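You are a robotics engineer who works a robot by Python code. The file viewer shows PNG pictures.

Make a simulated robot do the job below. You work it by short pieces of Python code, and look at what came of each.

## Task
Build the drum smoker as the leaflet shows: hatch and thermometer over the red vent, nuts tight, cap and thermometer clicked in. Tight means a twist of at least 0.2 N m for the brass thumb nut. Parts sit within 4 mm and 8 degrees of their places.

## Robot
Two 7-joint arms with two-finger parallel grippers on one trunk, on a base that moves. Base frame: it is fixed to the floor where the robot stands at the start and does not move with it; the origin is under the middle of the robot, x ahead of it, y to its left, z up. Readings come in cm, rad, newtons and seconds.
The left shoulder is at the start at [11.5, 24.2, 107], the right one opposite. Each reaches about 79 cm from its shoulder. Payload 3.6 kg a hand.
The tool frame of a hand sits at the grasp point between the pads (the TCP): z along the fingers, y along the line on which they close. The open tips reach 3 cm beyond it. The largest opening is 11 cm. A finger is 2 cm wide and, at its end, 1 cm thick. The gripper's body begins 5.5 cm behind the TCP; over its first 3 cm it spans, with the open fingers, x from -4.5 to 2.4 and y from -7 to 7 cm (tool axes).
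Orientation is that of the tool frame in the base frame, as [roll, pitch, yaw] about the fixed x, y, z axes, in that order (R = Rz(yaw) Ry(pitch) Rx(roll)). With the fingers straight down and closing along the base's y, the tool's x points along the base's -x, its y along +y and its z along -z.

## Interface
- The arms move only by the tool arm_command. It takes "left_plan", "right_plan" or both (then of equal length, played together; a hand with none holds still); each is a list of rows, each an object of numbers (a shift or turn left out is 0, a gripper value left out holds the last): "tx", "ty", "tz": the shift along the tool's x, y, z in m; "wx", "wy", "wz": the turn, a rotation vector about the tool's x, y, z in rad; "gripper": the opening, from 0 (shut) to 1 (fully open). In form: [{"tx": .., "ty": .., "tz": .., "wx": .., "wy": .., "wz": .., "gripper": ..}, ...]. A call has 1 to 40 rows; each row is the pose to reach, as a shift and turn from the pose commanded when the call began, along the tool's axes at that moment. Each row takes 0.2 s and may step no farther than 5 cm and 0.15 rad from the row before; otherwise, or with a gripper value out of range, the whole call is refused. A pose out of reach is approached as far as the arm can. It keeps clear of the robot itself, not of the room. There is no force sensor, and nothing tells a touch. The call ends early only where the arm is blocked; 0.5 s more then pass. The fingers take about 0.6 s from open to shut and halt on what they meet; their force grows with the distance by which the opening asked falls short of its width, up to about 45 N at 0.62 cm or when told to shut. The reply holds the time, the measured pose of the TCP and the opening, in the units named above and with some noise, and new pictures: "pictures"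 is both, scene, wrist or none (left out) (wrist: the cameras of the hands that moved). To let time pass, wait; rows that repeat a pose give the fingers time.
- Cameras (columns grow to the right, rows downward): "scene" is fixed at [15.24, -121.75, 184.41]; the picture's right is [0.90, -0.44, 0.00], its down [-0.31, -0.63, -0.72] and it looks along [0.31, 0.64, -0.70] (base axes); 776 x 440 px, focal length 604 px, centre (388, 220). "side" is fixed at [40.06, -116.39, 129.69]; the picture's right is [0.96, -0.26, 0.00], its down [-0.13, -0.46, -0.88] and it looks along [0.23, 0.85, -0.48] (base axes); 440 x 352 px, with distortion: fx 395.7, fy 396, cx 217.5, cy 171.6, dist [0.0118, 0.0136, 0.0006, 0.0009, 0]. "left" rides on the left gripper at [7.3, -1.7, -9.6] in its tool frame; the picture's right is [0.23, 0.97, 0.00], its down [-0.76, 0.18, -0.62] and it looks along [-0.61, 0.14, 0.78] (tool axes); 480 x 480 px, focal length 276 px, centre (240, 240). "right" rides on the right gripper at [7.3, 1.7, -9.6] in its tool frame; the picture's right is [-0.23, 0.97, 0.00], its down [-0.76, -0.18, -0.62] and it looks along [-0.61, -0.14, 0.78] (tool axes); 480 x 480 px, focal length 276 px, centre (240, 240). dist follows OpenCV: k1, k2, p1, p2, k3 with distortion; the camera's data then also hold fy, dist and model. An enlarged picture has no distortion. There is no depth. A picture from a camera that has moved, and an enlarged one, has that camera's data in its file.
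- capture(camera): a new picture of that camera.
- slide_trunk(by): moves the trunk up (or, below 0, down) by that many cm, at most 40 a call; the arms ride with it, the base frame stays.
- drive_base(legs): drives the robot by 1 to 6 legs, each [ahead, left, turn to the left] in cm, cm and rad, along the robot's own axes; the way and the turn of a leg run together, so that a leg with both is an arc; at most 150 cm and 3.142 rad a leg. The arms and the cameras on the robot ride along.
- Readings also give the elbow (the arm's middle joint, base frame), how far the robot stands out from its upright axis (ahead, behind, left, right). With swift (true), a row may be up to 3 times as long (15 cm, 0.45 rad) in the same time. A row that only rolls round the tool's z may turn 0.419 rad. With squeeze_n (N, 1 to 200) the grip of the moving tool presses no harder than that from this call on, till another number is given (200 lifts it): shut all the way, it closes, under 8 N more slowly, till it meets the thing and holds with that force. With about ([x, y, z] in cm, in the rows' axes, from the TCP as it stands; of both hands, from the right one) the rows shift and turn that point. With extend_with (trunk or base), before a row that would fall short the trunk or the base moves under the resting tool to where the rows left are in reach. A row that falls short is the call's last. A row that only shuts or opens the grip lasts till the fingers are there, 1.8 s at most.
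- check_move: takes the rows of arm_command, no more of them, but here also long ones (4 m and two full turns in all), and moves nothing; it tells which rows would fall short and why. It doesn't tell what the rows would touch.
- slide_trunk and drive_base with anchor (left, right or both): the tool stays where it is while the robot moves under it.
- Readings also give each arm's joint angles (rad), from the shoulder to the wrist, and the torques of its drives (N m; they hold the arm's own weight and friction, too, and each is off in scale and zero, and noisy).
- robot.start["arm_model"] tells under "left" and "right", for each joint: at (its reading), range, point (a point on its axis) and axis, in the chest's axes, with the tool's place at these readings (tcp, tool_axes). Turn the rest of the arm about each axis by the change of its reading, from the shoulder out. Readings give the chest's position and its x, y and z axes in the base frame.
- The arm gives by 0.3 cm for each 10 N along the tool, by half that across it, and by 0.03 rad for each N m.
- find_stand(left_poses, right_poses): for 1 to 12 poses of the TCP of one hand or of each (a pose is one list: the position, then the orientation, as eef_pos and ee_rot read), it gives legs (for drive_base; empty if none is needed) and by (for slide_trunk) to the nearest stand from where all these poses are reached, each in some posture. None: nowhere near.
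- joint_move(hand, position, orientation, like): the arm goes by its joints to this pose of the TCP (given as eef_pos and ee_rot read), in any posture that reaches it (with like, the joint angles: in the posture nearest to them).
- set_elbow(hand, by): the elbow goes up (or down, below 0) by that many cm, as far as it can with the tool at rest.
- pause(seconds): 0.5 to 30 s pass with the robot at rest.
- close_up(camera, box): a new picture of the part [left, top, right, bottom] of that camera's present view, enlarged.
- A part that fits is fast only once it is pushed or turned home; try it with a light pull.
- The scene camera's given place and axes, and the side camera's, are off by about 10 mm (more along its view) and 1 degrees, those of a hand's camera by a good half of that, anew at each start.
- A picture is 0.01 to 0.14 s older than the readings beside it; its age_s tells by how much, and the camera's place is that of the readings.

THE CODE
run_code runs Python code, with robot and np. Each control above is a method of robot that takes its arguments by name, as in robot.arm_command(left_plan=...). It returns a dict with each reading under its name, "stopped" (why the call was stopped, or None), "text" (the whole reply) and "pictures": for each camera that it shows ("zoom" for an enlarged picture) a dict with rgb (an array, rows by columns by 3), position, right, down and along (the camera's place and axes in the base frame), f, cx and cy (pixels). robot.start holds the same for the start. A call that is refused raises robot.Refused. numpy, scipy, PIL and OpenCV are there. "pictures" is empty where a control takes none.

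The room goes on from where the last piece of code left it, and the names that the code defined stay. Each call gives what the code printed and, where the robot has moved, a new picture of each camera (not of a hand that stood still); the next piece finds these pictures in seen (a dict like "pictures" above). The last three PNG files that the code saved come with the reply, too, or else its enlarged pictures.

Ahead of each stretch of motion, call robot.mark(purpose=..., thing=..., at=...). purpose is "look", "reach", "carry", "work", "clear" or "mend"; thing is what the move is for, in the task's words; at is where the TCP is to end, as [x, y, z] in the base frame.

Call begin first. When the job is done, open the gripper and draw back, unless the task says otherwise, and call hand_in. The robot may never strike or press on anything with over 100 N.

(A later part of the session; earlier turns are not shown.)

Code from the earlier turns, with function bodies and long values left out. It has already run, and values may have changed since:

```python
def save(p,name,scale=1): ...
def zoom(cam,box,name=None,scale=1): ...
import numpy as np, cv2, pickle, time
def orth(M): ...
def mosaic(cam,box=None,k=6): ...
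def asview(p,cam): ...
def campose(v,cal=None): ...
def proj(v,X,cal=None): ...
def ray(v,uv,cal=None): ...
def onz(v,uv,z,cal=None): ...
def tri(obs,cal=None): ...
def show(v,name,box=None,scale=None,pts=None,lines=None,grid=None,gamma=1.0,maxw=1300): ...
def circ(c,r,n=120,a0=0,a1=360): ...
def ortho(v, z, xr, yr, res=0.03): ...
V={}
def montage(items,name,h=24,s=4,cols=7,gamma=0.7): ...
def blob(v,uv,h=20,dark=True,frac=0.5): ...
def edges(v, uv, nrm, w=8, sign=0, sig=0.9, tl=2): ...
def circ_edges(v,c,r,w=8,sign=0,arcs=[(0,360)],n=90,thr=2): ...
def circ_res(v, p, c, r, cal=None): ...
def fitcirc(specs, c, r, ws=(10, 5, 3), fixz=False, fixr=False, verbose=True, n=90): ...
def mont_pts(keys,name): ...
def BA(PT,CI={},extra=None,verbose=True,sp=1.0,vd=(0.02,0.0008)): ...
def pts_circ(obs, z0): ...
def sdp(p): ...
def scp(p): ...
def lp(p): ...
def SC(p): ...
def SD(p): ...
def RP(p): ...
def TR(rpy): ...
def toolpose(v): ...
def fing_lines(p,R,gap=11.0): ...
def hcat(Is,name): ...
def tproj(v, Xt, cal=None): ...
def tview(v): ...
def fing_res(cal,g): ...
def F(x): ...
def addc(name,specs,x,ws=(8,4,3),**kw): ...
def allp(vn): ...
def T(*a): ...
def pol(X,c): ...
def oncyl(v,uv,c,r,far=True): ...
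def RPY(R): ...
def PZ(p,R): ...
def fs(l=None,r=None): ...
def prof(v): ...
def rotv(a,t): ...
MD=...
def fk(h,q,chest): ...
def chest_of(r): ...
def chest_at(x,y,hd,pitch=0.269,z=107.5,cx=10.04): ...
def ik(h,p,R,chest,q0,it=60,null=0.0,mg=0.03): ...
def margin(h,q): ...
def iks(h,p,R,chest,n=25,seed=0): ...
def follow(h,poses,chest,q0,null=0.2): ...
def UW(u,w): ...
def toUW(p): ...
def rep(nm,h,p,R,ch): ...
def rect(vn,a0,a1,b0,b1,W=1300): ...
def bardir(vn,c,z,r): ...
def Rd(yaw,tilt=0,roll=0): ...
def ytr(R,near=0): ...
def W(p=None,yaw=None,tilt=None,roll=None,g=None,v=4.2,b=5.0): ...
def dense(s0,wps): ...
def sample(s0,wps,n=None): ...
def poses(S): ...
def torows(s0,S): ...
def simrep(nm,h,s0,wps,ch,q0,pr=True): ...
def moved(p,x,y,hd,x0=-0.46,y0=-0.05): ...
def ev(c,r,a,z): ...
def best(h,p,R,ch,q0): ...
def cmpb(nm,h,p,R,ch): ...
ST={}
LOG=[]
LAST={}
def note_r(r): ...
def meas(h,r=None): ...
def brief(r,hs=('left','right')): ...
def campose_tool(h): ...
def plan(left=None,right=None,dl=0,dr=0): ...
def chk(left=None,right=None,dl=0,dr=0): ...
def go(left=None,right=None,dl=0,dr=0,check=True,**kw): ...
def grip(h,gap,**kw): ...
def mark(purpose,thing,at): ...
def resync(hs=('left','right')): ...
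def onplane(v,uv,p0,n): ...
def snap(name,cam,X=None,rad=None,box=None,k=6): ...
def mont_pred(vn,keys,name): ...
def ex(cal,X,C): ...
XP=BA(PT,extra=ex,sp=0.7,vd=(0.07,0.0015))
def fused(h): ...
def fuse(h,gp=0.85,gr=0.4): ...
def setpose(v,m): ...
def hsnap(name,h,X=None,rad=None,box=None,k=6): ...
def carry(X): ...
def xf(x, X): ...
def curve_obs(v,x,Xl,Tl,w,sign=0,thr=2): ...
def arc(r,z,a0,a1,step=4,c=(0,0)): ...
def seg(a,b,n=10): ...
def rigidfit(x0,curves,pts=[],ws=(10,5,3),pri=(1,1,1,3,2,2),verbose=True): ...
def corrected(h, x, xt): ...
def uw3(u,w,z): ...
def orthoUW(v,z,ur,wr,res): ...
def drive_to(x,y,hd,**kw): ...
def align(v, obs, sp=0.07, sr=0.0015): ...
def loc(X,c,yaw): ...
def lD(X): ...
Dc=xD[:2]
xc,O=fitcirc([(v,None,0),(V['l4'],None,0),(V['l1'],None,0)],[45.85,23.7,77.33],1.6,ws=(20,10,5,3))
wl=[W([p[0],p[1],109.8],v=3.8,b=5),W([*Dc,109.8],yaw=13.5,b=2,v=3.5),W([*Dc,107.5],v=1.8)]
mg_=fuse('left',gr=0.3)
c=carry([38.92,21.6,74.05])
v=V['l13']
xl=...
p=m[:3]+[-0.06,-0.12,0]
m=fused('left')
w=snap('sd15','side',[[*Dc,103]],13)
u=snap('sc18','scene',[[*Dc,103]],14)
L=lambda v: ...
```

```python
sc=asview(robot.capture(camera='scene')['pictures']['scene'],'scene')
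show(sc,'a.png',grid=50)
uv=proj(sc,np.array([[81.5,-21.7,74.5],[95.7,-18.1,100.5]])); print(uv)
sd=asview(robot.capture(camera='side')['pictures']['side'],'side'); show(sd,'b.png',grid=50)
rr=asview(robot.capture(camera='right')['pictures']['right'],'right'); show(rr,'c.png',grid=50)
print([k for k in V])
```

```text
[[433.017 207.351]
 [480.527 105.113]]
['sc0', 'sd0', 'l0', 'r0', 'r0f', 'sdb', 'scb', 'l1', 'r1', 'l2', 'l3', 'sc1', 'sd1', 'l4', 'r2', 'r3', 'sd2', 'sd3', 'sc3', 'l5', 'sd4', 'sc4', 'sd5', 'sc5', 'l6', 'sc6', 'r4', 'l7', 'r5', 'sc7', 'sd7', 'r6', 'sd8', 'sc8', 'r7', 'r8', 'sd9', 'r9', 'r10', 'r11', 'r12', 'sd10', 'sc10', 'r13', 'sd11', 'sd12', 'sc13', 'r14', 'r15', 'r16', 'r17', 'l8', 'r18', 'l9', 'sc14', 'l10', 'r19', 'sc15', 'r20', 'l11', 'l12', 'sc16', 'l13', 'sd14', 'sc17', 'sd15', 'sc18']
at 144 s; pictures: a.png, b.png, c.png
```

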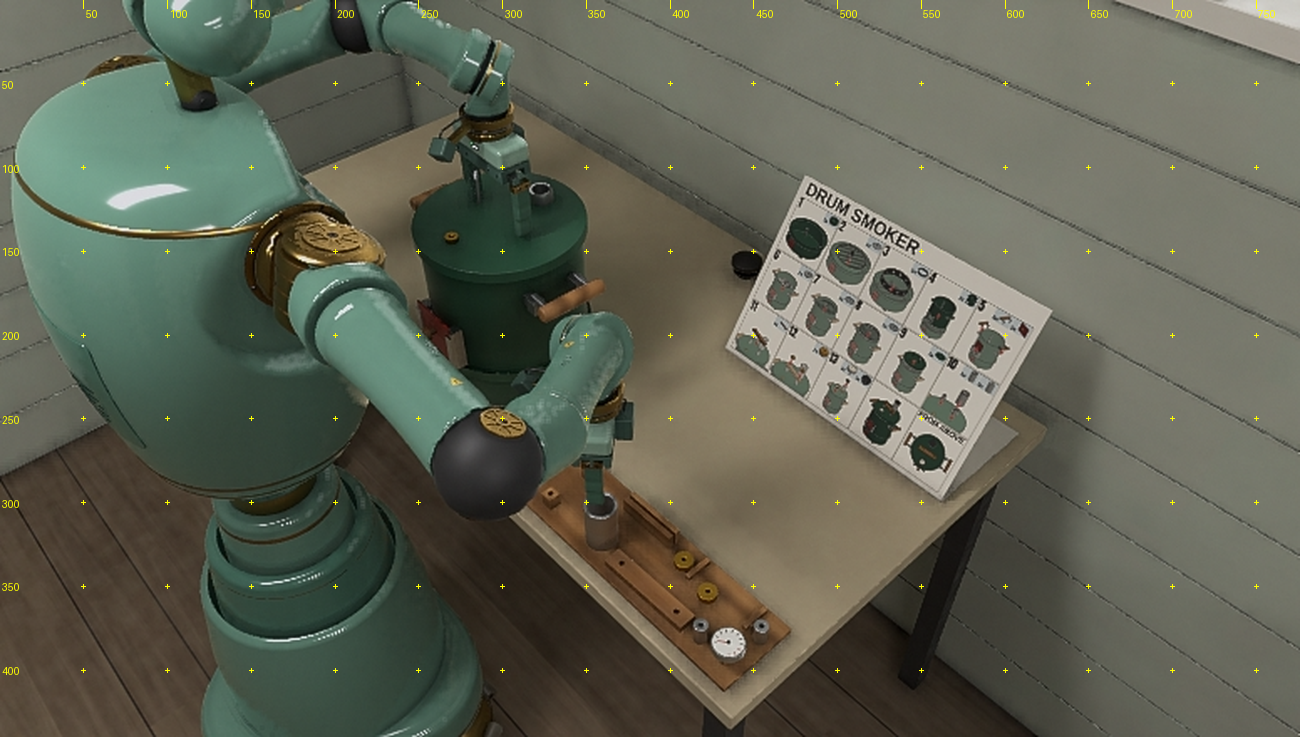

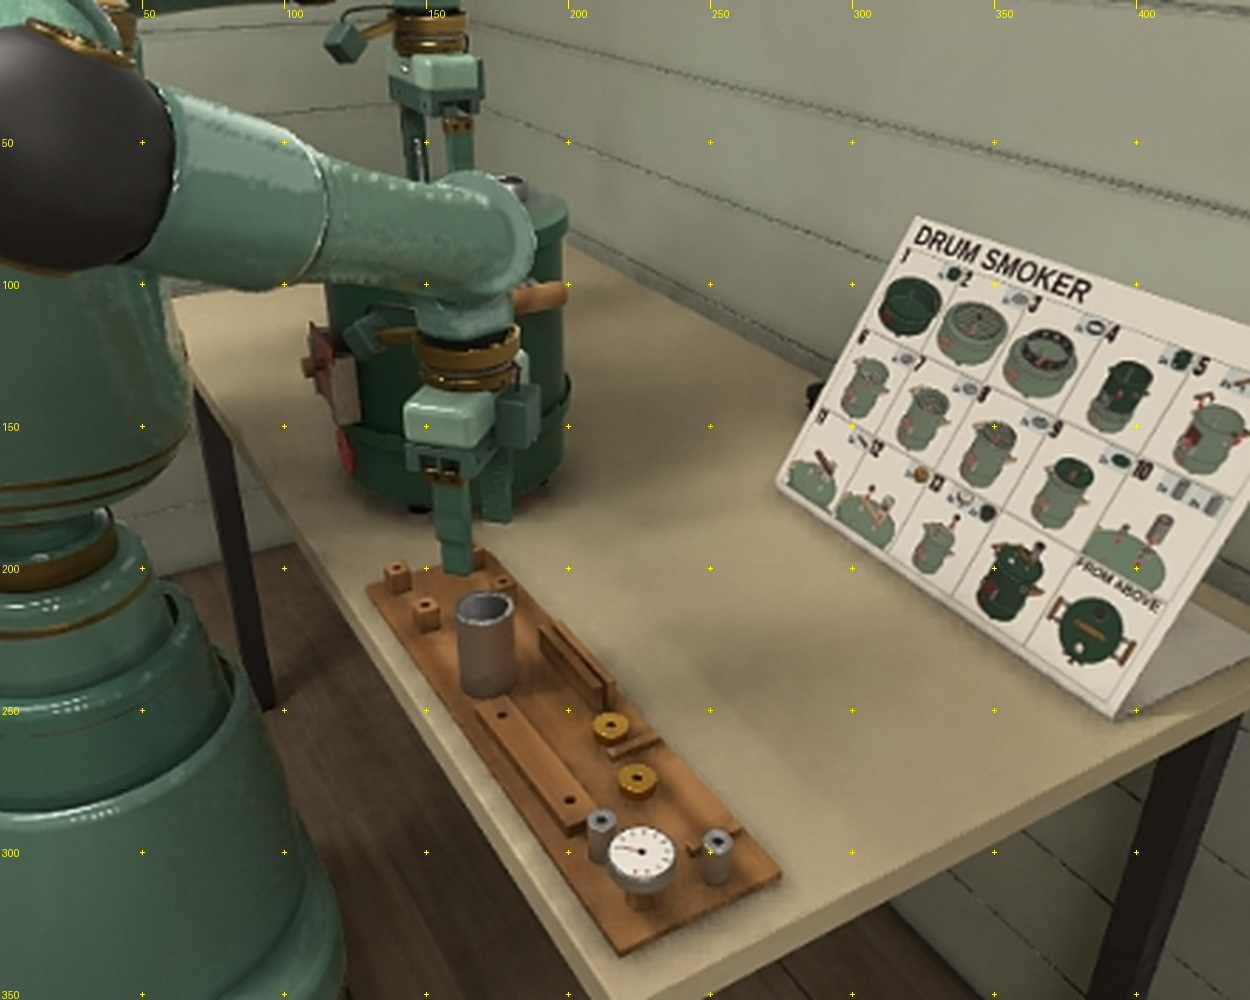

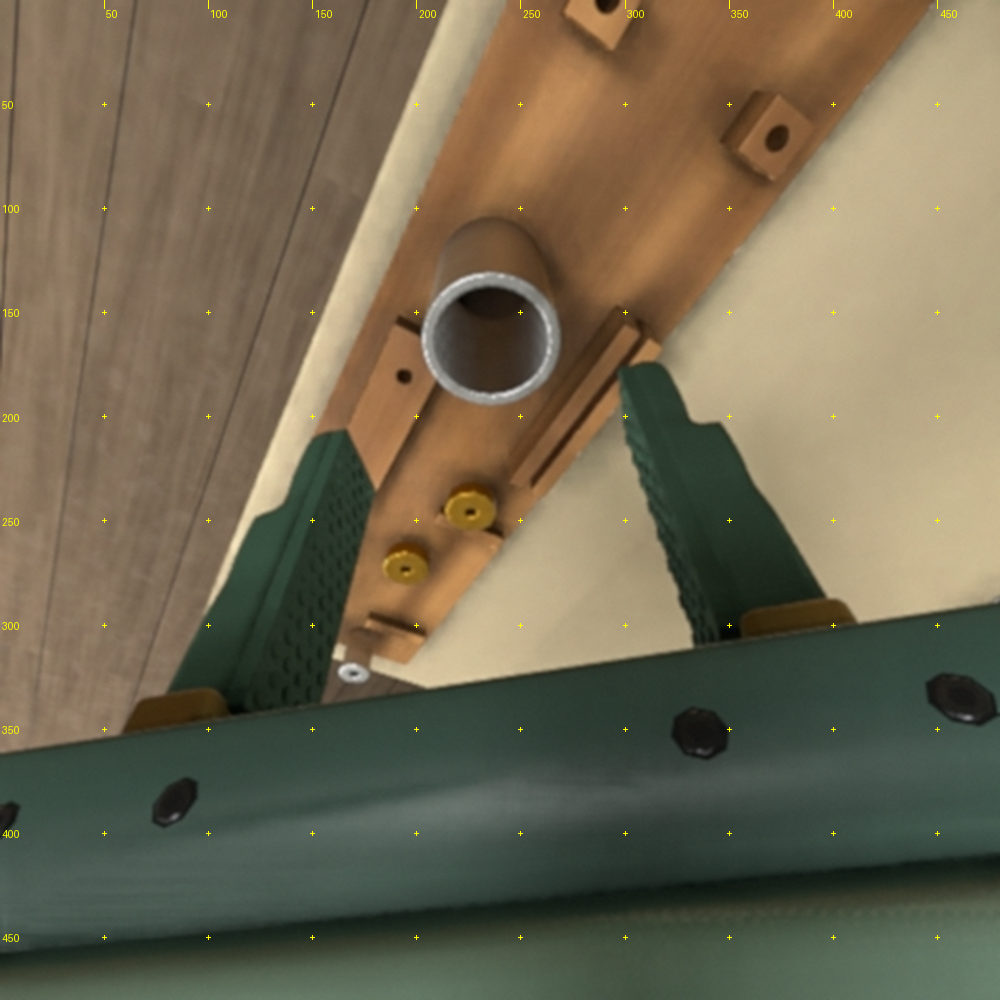

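```python
v=snap('leaf2','side',box=[270,130,430,255]); show(v,'a.png')
v=snap('leaf3','scene',box=[430,185,600,300]); show(v,'b.png')
v=hsnap('r21','right',[47.82,-47.08,80],3.5)
c,O=fitcirc([(v,None,0)],[47.82,-47.08,81.9],2.2,ws=(12,6,3),fixz=True)
show(v,'c.png',lines=[proj(v,circ(c[:3],c[3])),proj(v,circ([c[0],c[1],74.68],c[3])),proj(v,circ(c[:3],1.85))])
```

```text
circle [ 47.816 -47.032  81.9     2.165] [(66, 0.48)]
at 144 s; pictures: a.png, b.png, c.png
```

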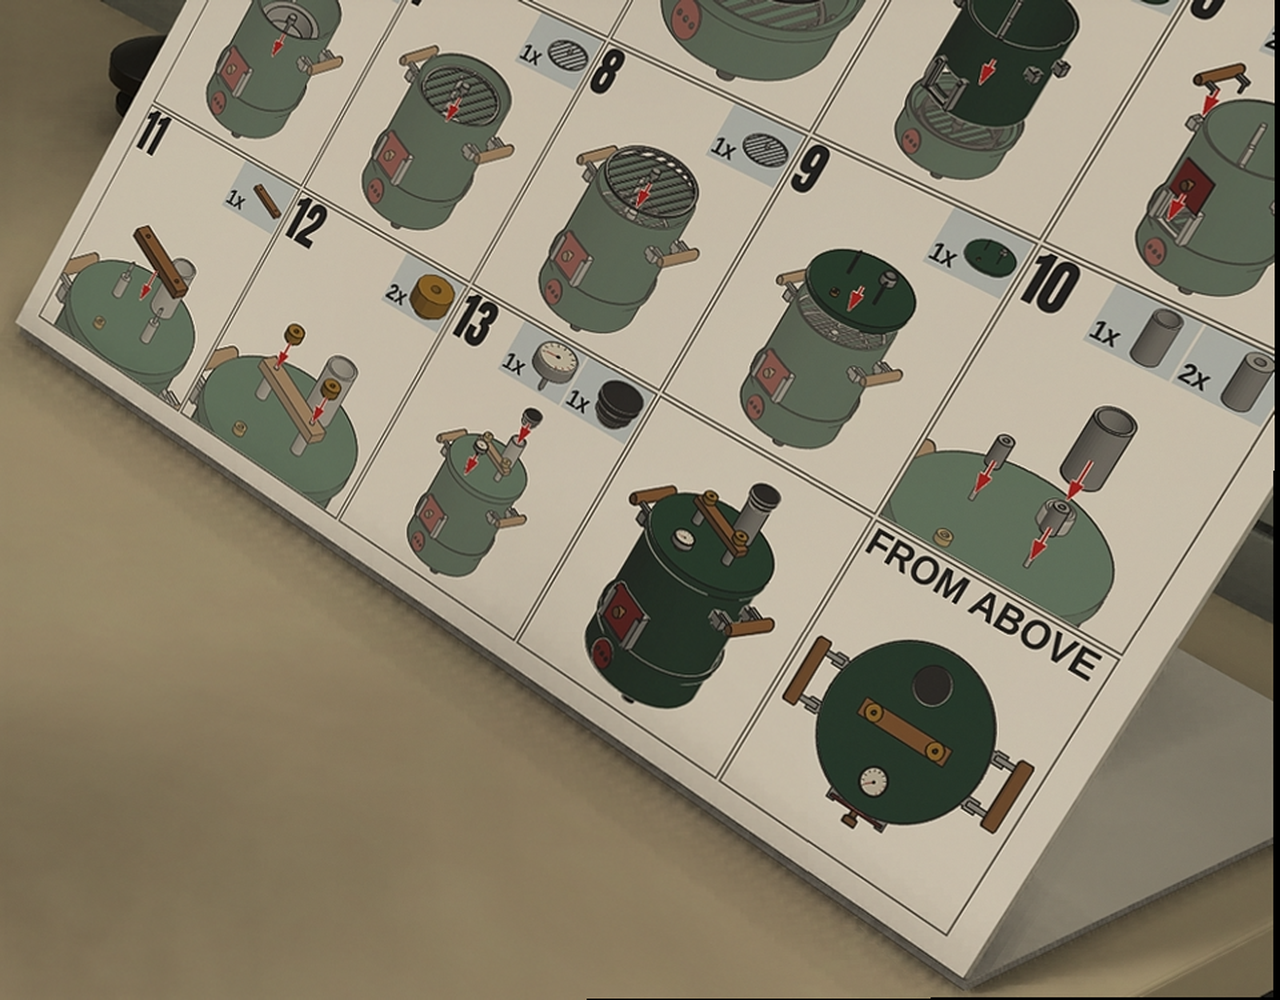

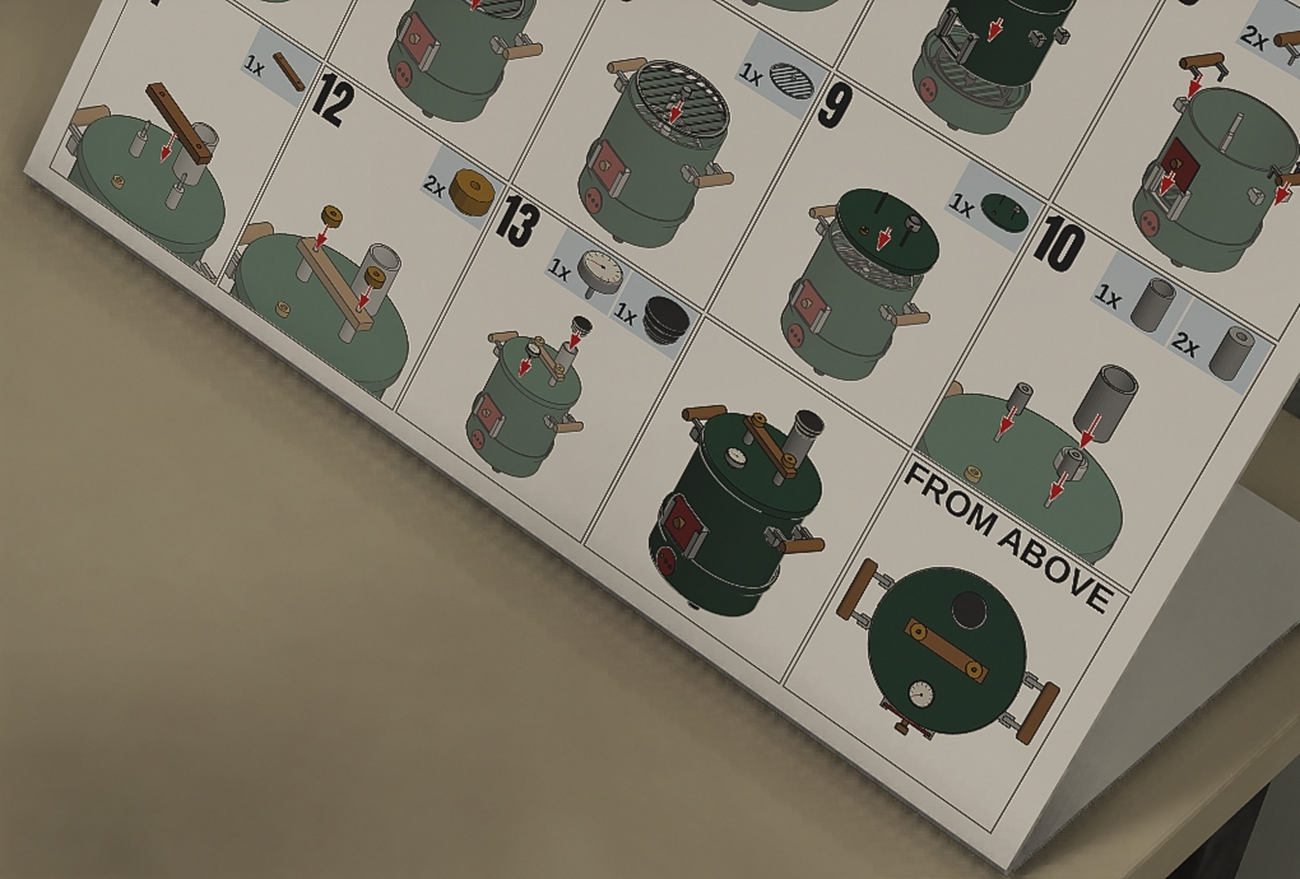

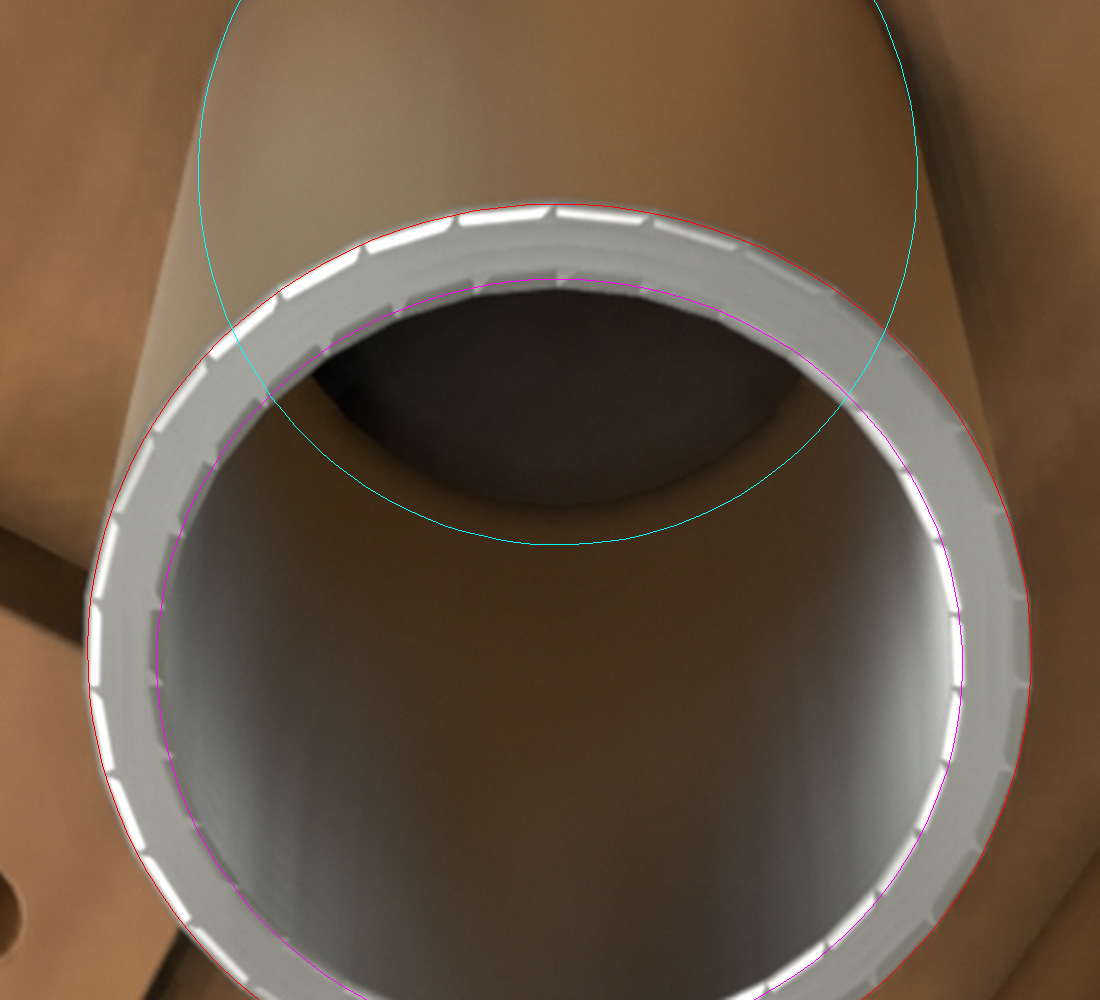

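```python
snap('sd16','side',[47.82,-47.08,80],4.5); snap('sc19','scene',[47.82,-47.08,80],4.5)
c,O=fitcirc([(V['r21'],None,0),(V['sd16'],[(20,200)],0)],[47.82,-47.05,81.75],2.18,ws=(5,3,2))
show(V['sd16'],'a.png',lines=[proj(V['sd16'],circ(c[:3],c[3])),proj(V['sd16'],circ([c[0],c[1],74.68],c[3]))])
tq=np.array([l['left_joint torques']+l['right_joint torques'] for l in LOG if 'left_joint torques' in l]); print(np.round(tq[-25:,[4,5,6,11,12,13]],2))
ch=chest_of(LAST); print(ch[0]); qL=np.array(LAST['left_joint angles']); qR=np.array(LAST['right_joint angles'])
print(fk('left',qL,ch)[2]); print(MD['left']['rg'],MD['right']['rg'])
s0=ST['left'].copy(); s0[6]=11
for p,yw,tl in [((44,15,115),-55,22),((46,16,114),-60,20),((42,16,114),-50,15),((48,17,113),-65,25)]:
    wl=[W([s0[0],s0[1],113.5],v=3,b=2.5),W(p,yw,tl)]
    s,q,P=simrep(str(p),'left',s0,wl,ch,qL)
    vv=dict(cam='left',f=276,cx=240,cy=240); setpose(vv,s)
    print(np.round(vv['P']),np.round(proj(vv,np.array([xf([50.42,-9.64,101.8,13.7,0,0],X) for X in [(0,5,5.6),(0,-5,5.6),(7.2,0,1.9),(7.2,0,9),(-7.8,0,.9)]]))).tolist(), 'wrist',np.round(P[-1,5]))
```

```text
circle [ 47.865 -47.076  81.75    2.183] [(58, 0.53), (45, 0.71)]
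[[ 0.23 -0.01 -0.07 -0.56 -0.22 -0.1 ]
 [ 0.14 -0.02  0.01 -0.69 -0.16 -0.07]
 [ 0.26 -0.09  0.09 -0.81 -0.01 -0.11]
 [ 0.19  0.01 -0.03 -0.58 -0.11 -0.12]
 [ 0.22 -0.01 -0.01 -0.18 -0.05 -0.16]
 [ 0.26 -0.11  0.04 -0.1   0.08 -0.12]
 [ 0.25 -0.03  0.03 -0.1   0.   -0.05]
 [ 0.21 -0.04 -0.01 -0.1   0.1  -0.1 ]
 [ 0.2  -0.06  0.04 -0.1  -0.01 -0.1 ]
 [ 0.17  0.    0.   -0.01  0.18 -0.11]
 [ 0.22 -0.05  0.02 -0.1  -0.04 -0.11]
 [ 0.18 -0.11  0.02 -0.15 -0.05 -0.06]
 [ 0.13  0.02  0.01 -0.05  0.   -0.08]
 [ 0.28 -0.17  0.05 -0.14  0.09 -0.11]
 [ 0.1   0.    0.02 -0.1  -0.02 -0.07]
 [-0.04  0.08 -0.01 -0.1  -0.04 -0.08]
 [ 0.19 -0.07 -0.06 -0.19 -0.09 -0.1 ]
 [ 0.17 -0.07  0.03 -0.14 -0.08 -0.07]
 [ 0.26 -0.13  0.03 -0.18  0.04 -0.05]
 [ 0.21 -0.02 -0.02 -0.14 -0.03 -0.05]
 [ 0.19  0.   -0.06 -0.18 -0.03 -0.06]
 [ 0.16 -0.02  0.03 -0.13  0.02 -0.04]
 [ 0.11  0.   -0.03 -0.08  0.01 -0.06]
 [ 0.17 -0.03  0.   -0.07  0.01 -0.09]
 [ 0.08  0.01 -0.09 -0.11 -0.11 -0.03]]
[ 15.41 -13.52 119.64]
[[ 12.611   3.739 119.381]
 [ 10.796  10.293 119.38 ]
 [ 19.642  13.31  119.954]
 [ 41.196  17.586 121.579]
 [ 46.05    9.308 122.671]
 [ 50.352  -9.71  124.567]
 [ 50.36   -9.719 119.067]]
[[-1.152  2.967]
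 [-0.401  2.566]
 [-2.566  2.566]
 [ 0.035  2.513]
 [-2.862  2.862]
 [-2.862  2.862]
 [-3.002  3.002]] [[-1.152  2.967]
 [-0.401  2.566]
 [-2.566  2.566]
 [ 0.035  2.513]
 [-2.862  2.862]
 [-2.862  2.862]
 [-3.002  3.002]]
(44, 15, 115) left n 16 err 0.00 minmg [0.93 0.46 1.05 0.34 0.32 0.85 0.76] qend [ 1.76  1.05 -1.15  2.15  2.49 -1.89  0.54] elb [ 21.  40. 122.]
[ 37.  23. 121.] [[148.0, 248.0], [126.0, 274.0], [194.0, 254.0], [184.0, 303.0], [81.0, 207.0]] wrist [ 40.  21. 133.]
(46, 16, 114) left n 17 err 0.00 minmg [0.93 0.46 1.05 0.42 0.32 0.85 0.76] qend [ 1.75  1.   -1.19  2.05  2.5  -1.93  0.42] elb [ 22.  39. 121.]
[ 39.  24. 121.] [[140.0, 264.0], [125.0, 290.0], [192.0, 267.0], [182.0, 318.0], [76.0, 226.0]] wrist [ 43.  22. 132.]
(42, 16, 114) left n 16 err 0.00 minmg [0.93 0.46 1.05 0.3  0.31 0.85 0.76] qend [ 1.89  1.07 -1.3   2.21  2.53 -1.95  0.68] elb [ 20.  40. 123.]
[ 35.  22. 121.] [[134.0, 284.0], [105.0, 309.0], [177.0, 289.0], [166.0, 340.0], [65.0, 240.0]] wrist [ 39.  20. 132.]
(48, 17, 113) left n 18 err 0.00 minmg [0.94 0.46 1.05 0.45 0.33 0.85 0.76] qend [ 1.62  1.   -1.09  1.97  2.47 -1.9   0.22] elb [ 23.  39. 119.]
[ 42.  26. 119.] [[137.0, 257.0], [131.0, 280.0], [194.0, 257.0], [185.0, 308.0], [78.0, 221.0]] wrist [ 45.  24. 130.]
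at 144 s; pictures: a.png
```

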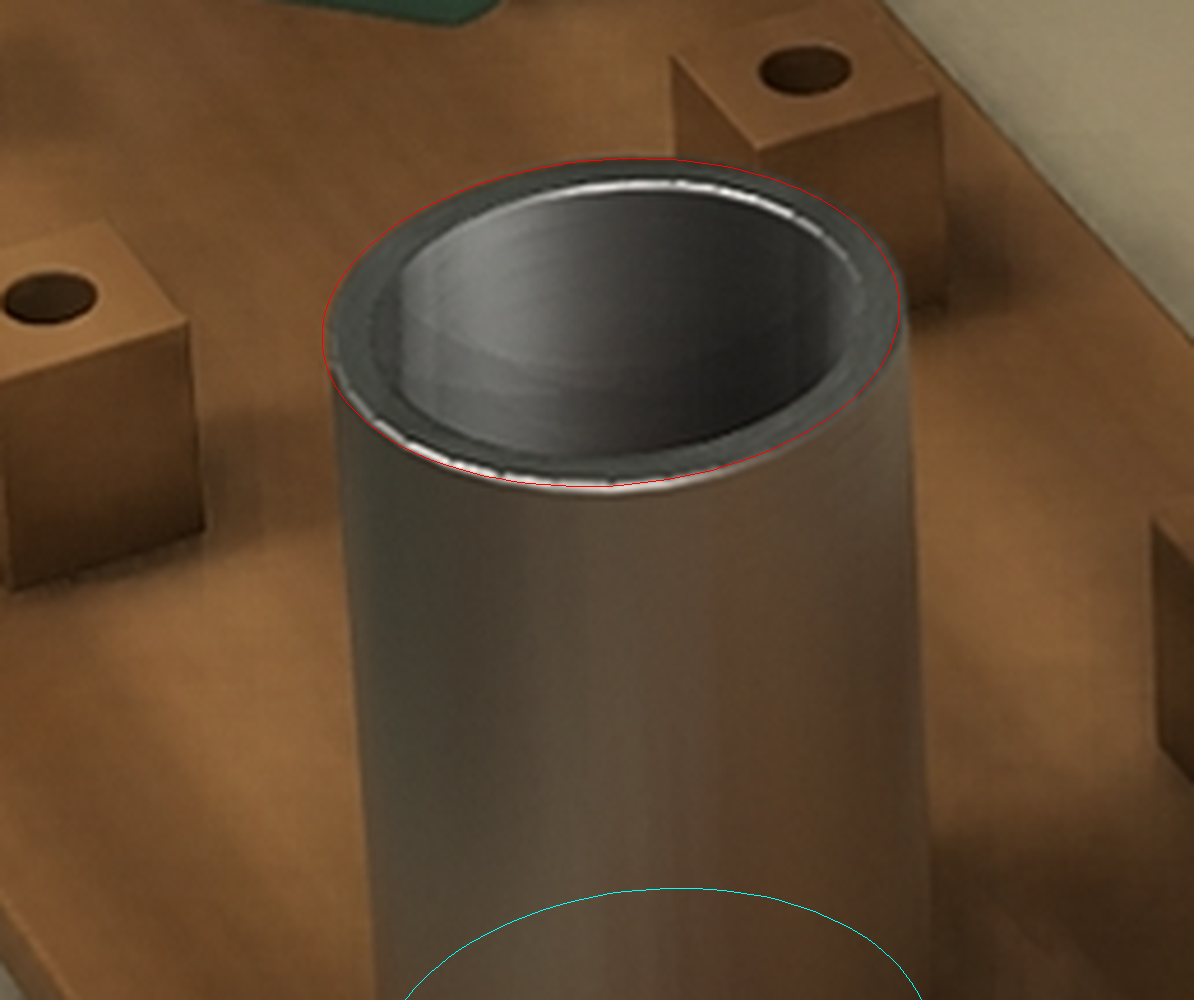

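```python
s0=ST['left'].copy(); s0[6]=11
pk=(40,14,116); wl=[W([s0[0],s0[1],114.5],v=3,b=2.5),W(pk,-62,20)]
s,q,P=simrep('park','left',s0,wl,ch,qL)
vv=dict(cam='left',f=276,cx=240,cy=240); setpose(vv,s)
print(np.round(vv['P']),np.round(proj(vv,np.array([xf([50.42,-9.64,101.8,13.7,0,0],X) for X in [(0,5,5.6),(0,-5,5.6),(7.2,0,1.9),(7.2,0,9),(-7.8,0,.9)]]))).tolist(), 'wrist',np.round(P[-1,5]))
if margin('left',q).min()>0.15:
    mark('clear','lid',pk)
    grip('left',11)
    go(left=wl)
    fuse('left')
```

```text
park left n 18 err 0.00 minmg [0.9  0.46 1.05 0.26 0.24 0.85 0.76] qend [ 1.88  1.09 -1.21  2.24  2.62 -1.9   0.5 ] elb [ 19.  40. 123.]
[ 34.  22. 123.] [[204.0, 263.0], [181.0, 288.0], [241.0, 266.0], [237.0, 313.0], [141.0, 230.0]] wrist [ 37.  20. 134.]
t 144.3 stopped None base [10.58, -14.57, 0.274] chest [15.42, -13.55, 119.62] [0.1336, 0.0368, 0.9903] trunk [-31.1, 45.2]
  left meas [ 50.5   -9.6  105.28  13.73  -0.06  -0.15  10.98] cmd [ 50.39  -9.67 105.2   13.54   0.04  -0.05  11.  ] 
     q [1.763, 0.058, -1.473, 1.67, 2.321, -2.046, 2.271] tq [13.45, 1.18, 7.76, -0.52, 0.13, 0.0, 0.01] elb [41.51, 17.85, 121.17]
  !! left joints allow a turn about the tool's z of [5.76, -1.571]
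18 rows
t 148.4 stopped None base [10.58, -14.57, 0.274] chest [15.27, -13.37, 119.95] [0.1319, 0.0364, 0.9906] trunk [-31.1, 45.2]
  left meas [ 40.05  14.11 116.04 -62.2   19.82  -0.09  10.98] cmd [ 40.    14.   116.   -62.    20.    -0.05  11.  ] 
     q [1.466, 0.944, -0.717, 2.244, 2.744, -2.293, 0.826] tq [10.42, 2.27, 5.26, -2.09, 0.26, 0.08, 0.07] elb [23.43, 38.9, 116.86]
  !! left joints allow a turn about the tool's z of [4.014, -2.618]
left fused [ 40.06  14.04 116.05 -62.14  19.8   -0.14] diff [ 0.06  0.04  0.05 -0.14 -0.2  -0.1 ]
at 148 s; pictures: scene, left, side
```

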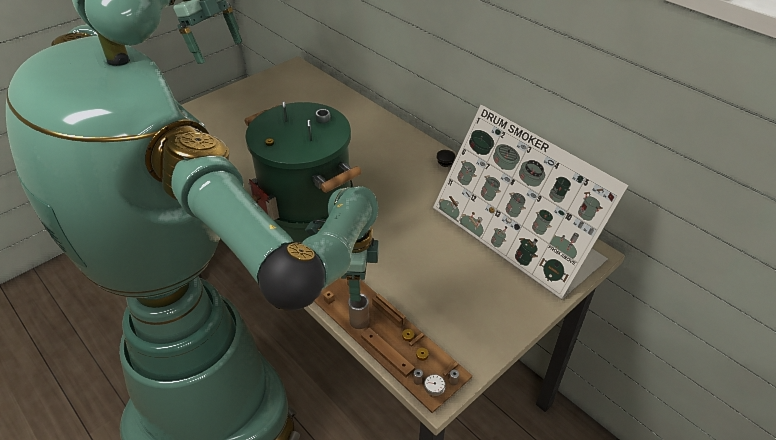

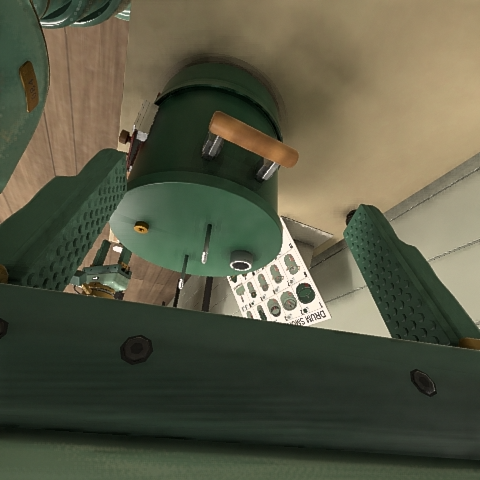

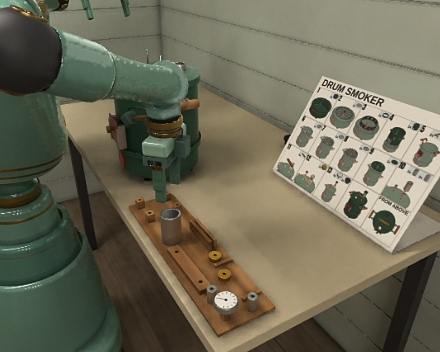

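```python
xL=np.array([50.42,-9.64,101.8,13.7,0,0])
hsnap('l14','left',box=[105,165,295,300]); snap('sc20','scene',[50.4,-9.6,102],13)
def lidlines(v,x):
    L=[xf(x,circ([0,0,0],12.19)),xf(x,circ([7.2,0,1.88],1.6)),xf(x,circ([-7.8,0,.87],.9))]
    for s in (5,-5): L+= [xf(x,circ([0,s,0],.3)),xf(x,circ([0,s,5.6],.3))]
    return [proj(v,l) for l in L]
show(V['l14'],'a.png',lines=lidlines(V['l14'],xL),grid=100,gamma=0.8); show(V['sc20'],'b.png',lines=lidlines(V['sc20'],xL),grid=50,gamma=0.8)
```

```text
at 148 s; pictures: a.png, b.png
```

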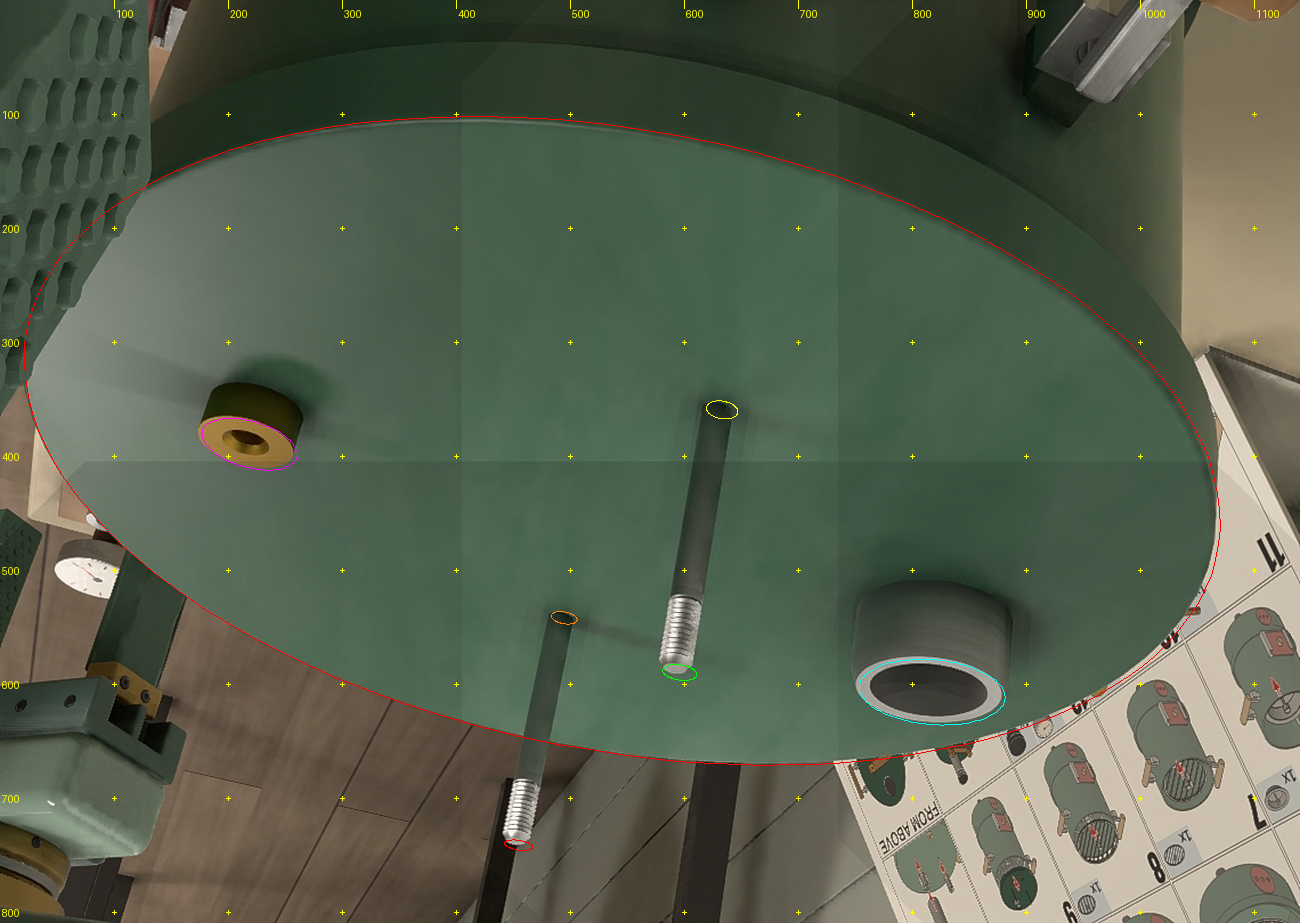

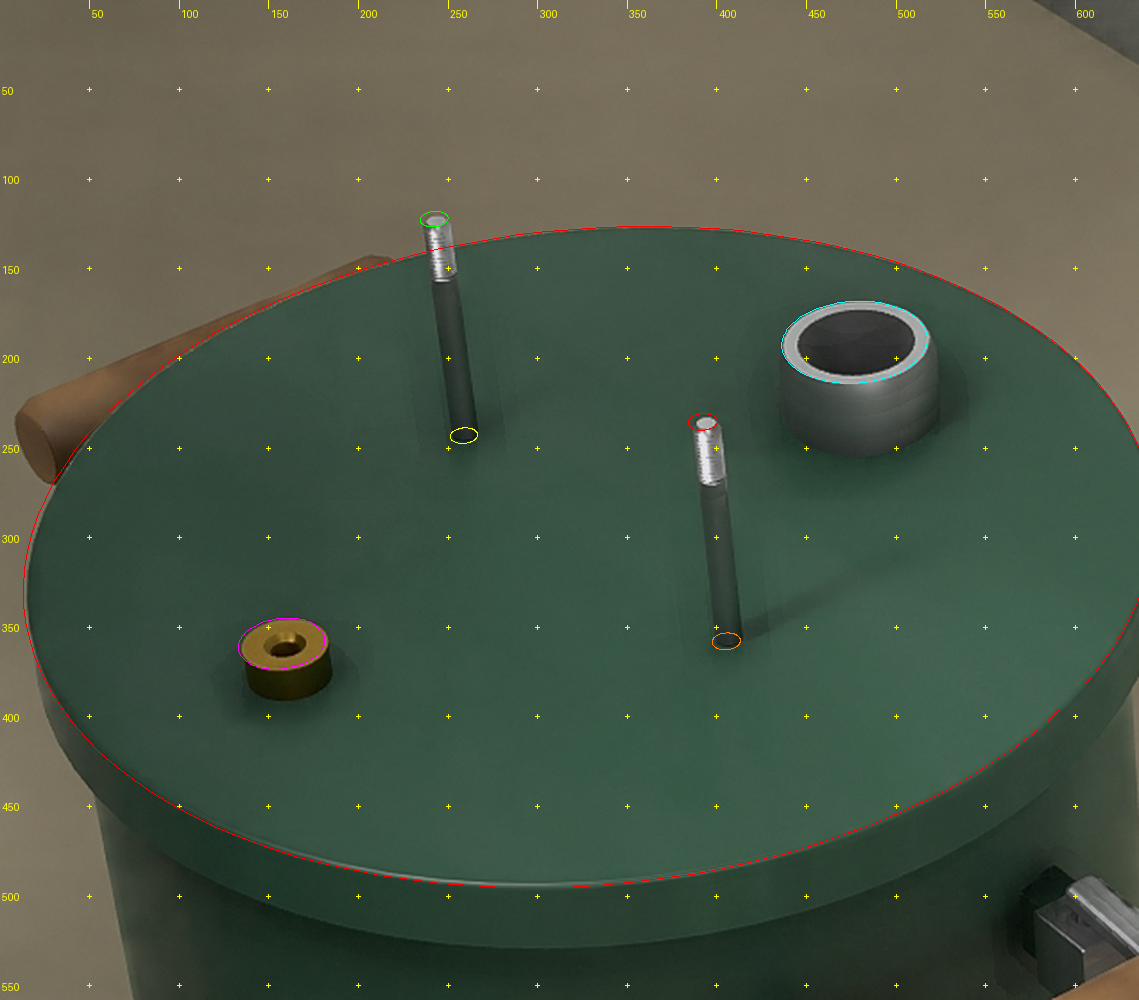

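```python
LP={}
for k,a,b in [('sL',(593,584.5),(243.5,123.5)),('sR',(453,738.5),(394.5,236.5)),('sock',(215,387),(159,359.5))]:
    X,e=tri([(V['l14'],a),(V['sc20'],b)]); LP[k]=X; print(k,X,e)
c,O=fitcirc([(V['l14'],[(60,300)],0),(V['sc20'],[(0,180)],0)],xf(xL,[7.2,0,1.88]),1.6,ws=(4,3,2)); LP['col']=c[:3]
fuse('right')
tg=[47.87,-47.08,81.5]
mark('reach','chimney',tg)
go(right=[W(tg,-30,0,0,v=2.6)])
grip('right',0)
mg_=fused('right'); print(mg_)
```

```text
sL [ 49.223  -4.826 107.321] [0.057 0.057]
sR [ 51.625 -14.574 107.344] [0.053 0.053]
sock [ 42.826 -11.538 102.636] [0.079 0.079]
circle [ 57.432  -7.975 103.626   1.661] [(53, 0.52), (40, 0.42)]
right fused [ 47.78 -47.15  90.11 -30.25   0.     0.08] diff [-0.01  0.    0.   -0.16 -0.01  0.04]
6 rows
t 149.9 stopped None base [10.58, -14.57, 0.274] chest [15.26, -13.37, 119.95] [0.1318, 0.0364, 0.9906] trunk [-31.1, 45.2]
  right meas [ 47.72 -47.07  81.63 -29.77  -0.11  -0.09   6.37] cmd [ 47.87 -47.08  81.5  -30.     0.     0.     6.4 ] 
     q [1.246, 1.578, -1.862, 2.196, -2.382, 1.152, -1.892] tq [5.02, 4.86, 3.66, 3.32, -0.15, -0.05, -0.05] elb [33.94, -65.74, 117.62]
  !! right joints allow a turn about the tool's z of [4.887, -1.047]
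t 150.9 stopped None base [10.58, -14.57, 0.274] chest [15.25, -13.36, 119.95] [0.1317, 0.0365, 0.9906] trunk [-31.1, 45.2]
  right meas [ 47.7  -46.92  81.63 -29.77  -0.23  -0.15   4.3 ] cmd [ 47.87 -47.08  81.5  -30.     0.     0.     0.  ] 
     q [1.248, 1.576, -1.861, 2.196, -2.379, 1.155, -1.897] tq [5.2, 4.52, 3.8, 2.82, -0.22, -0.09, -0.07] elb [33.94, -65.74, 117.62]
  !! right joints allow a turn about the tool's z of [4.887, -1.047]
[ 47.774 -47.05   81.551 -29.738  -0.15   -0.096]
at 151 s; pictures: scene, right, side
```

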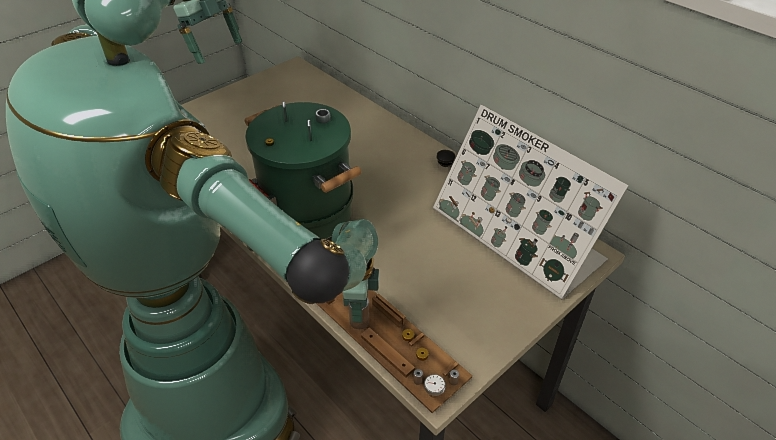

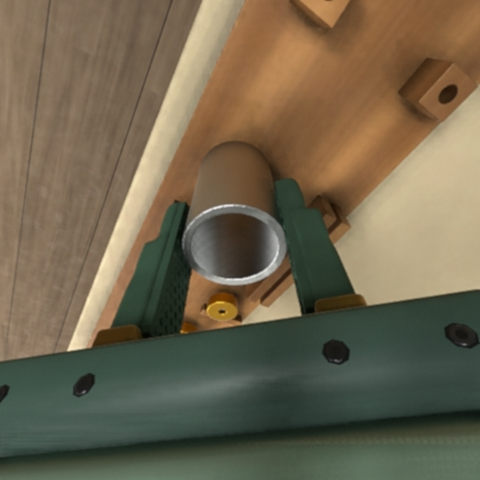

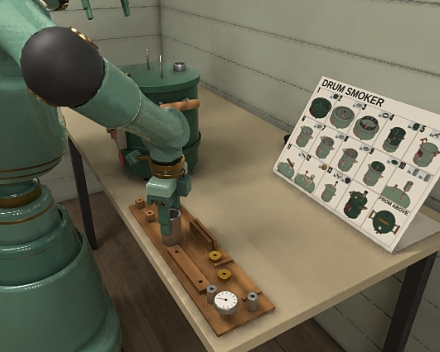

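```python
v=hsnap('r22','right',[47.85,-47.08,79],4)
c,O=fitcirc([(v,[(80,230)],0),(v,[(-80,20)],0)],[47.87,-47.08,81.7],2.2,ws=(12,6,3),fixz=True,fixr=True)
print('offset to tcp',c[:3]-v['tool'][:3])
ch=chest_of(LAST); qR=np.array(LAST['right_joint angles'])
tg=[57.37,-7.93,111.55]
wr=[W([47.87,-47.08,92],v=3.5,b=5),W([54,-38,113.5],b=9),W([58.2,-13,114],b=4),W(tg,v=2.2)]
S=sample(ST['right'],wr); print(np.round(S[:,:3],1)); simrep('c','right',ST['right'],wr,ch,qR)
chk(right=wr)
```

```text
circle [ 47.923 -47.098  81.7     2.2  ] [(33, 0.72), (1, 1.76)]
offset to tcp [ 0.149 -0.048  0.149]
[[ 47.9 -47.1  82.1]
 [ 47.9 -47.1  83.7]
 [ 47.9 -47.1  86.2]
 [ 48.  -46.9  89.6]
 [ 48.4 -46.3  93.3]
 [ 49.3 -45.   97. ]
 [ 50.4 -43.4 100.7]
 [ 51.4 -41.8 104.4]
 [ 52.5 -40.1 108. ]
 [ 53.5 -37.4 110.9]
 [ 54.5 -33.9 112.9]
 [ 55.3 -30.  113.6]
 [ 56.  -25.9 113.7]
 [ 56.7 -21.8 113.8]
 [ 57.4 -17.7 113.9]
 [ 57.9 -14.2 113.7]
 [ 57.8 -11.4 113.1]
 [ 57.6  -9.5 112.3]
 [ 57.4  -8.4 111.8]
 [ 57.4  -7.9 111.6]]
c right n 20 err 0.00 minmg [0.97 0.77 0.75 0.12 0.49 0.44 0.69] qend [ 2.    0.37 -1.6   1.63 -1.95  1.99 -1.73] elb [ 54. -37. 128.]
20 rows: every row is in reach
at 151 s; pictures: scene, side, 1070_zoom.png, 1071_zoom.png, 1072_zoom.png
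```

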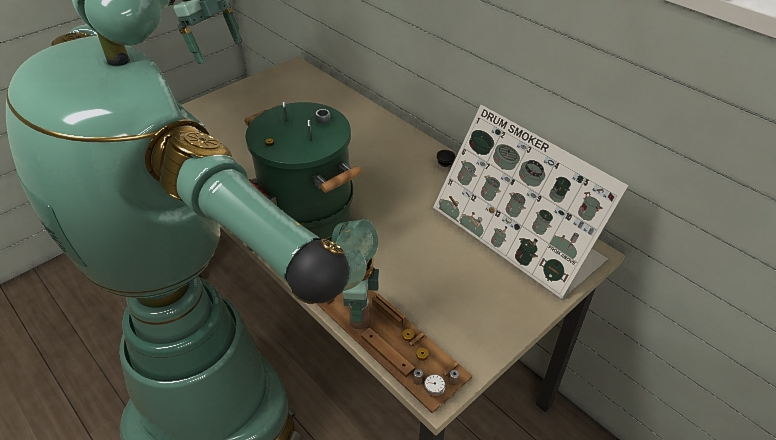

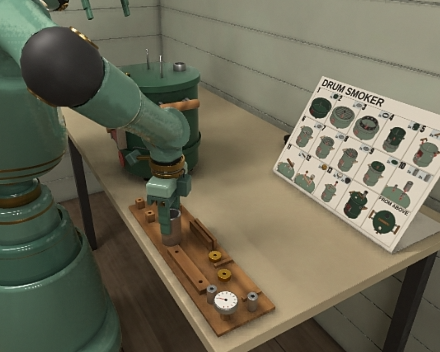

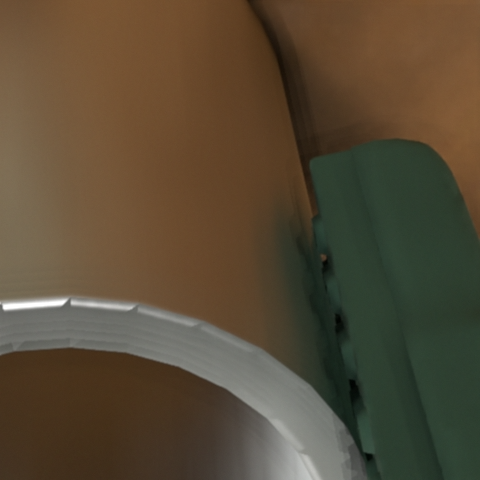

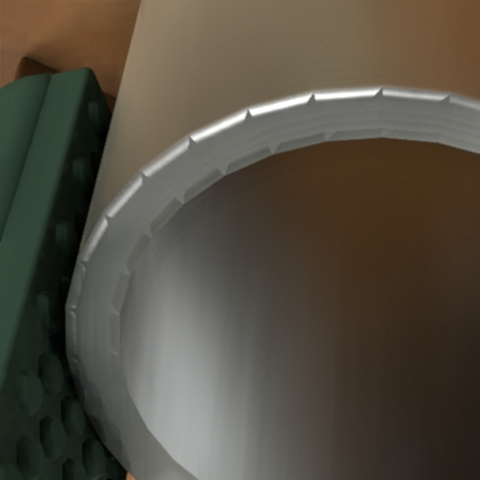

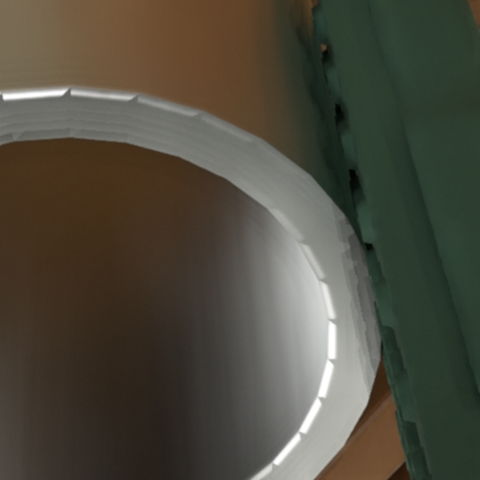

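```python
tg=[57.32,-7.9,111.5]; wr[-1]=W(tg,v=2.2)
mark('carry','chimney',[57.32,-7.9,108.6])
go(right=wr); m=fuse('right')
hsnap('l15','left',[57.4,-7.95,105],4.2); snap('sc21','scene',[57.4,-7.95,106],5.5); snap('sd17','side',[57.4,-7.95,106],5.5)
Rg_=Rd(*mg_[3:6]); Rm=Rd(*m[3:6]); cb=carry(np.array([47.91,-47.09,74.68])); print('bottom',cb)
def cl(v): return [proj(v,circ(cb,2.2)),proj(v,circ(LP['col'],1.62)),proj(v,circ([*LP['col'][:2],101.77],1.78))]
show(V['l15'],'a.png',lines=cl(V['l15']),gamma=0.8,grid=50); show(V['sc21'],'b.png',lines=cl(V['sc21']),gamma=0.8,grid=50); show(V['sd17'],'c.png',lines=cl(V['sd17']),gamma=0.8,grid=50)
```

```text
20 rows
t 156.1 stopped None base [10.58, -14.57, 0.274] chest [15.45, -13.43, 119.83] [0.1343, 0.0372, 0.9902] trunk [-31.1, 45.2]
  right meas [ 57.32  -7.83 111.57 -29.77  -0.23  -0.15   4.3 ] cmd [ 57.32  -7.9  111.5  -30.     0.     0.     0.  ] 
     q [1.787, 0.337, -1.316, 1.635, -2.339, 2.337, -1.897] tq [15.11, -0.38, 5.7, 0.45, -0.15, -0.04, -0.12] elb [54.63, -35.47, 122.44]
  !! right joints allow a turn about the tool's z of [5.236, -1.222]
right fused [ 57.35  -7.81 111.51 -29.73  -0.26  -0.12] diff [ 0.03  0.09  0.01  0.27 -0.26 -0.12]
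bottom [ 57.469  -7.851 104.642]
at 156 s; pictures: scene, right, side, a.png, b.png, c.png
```

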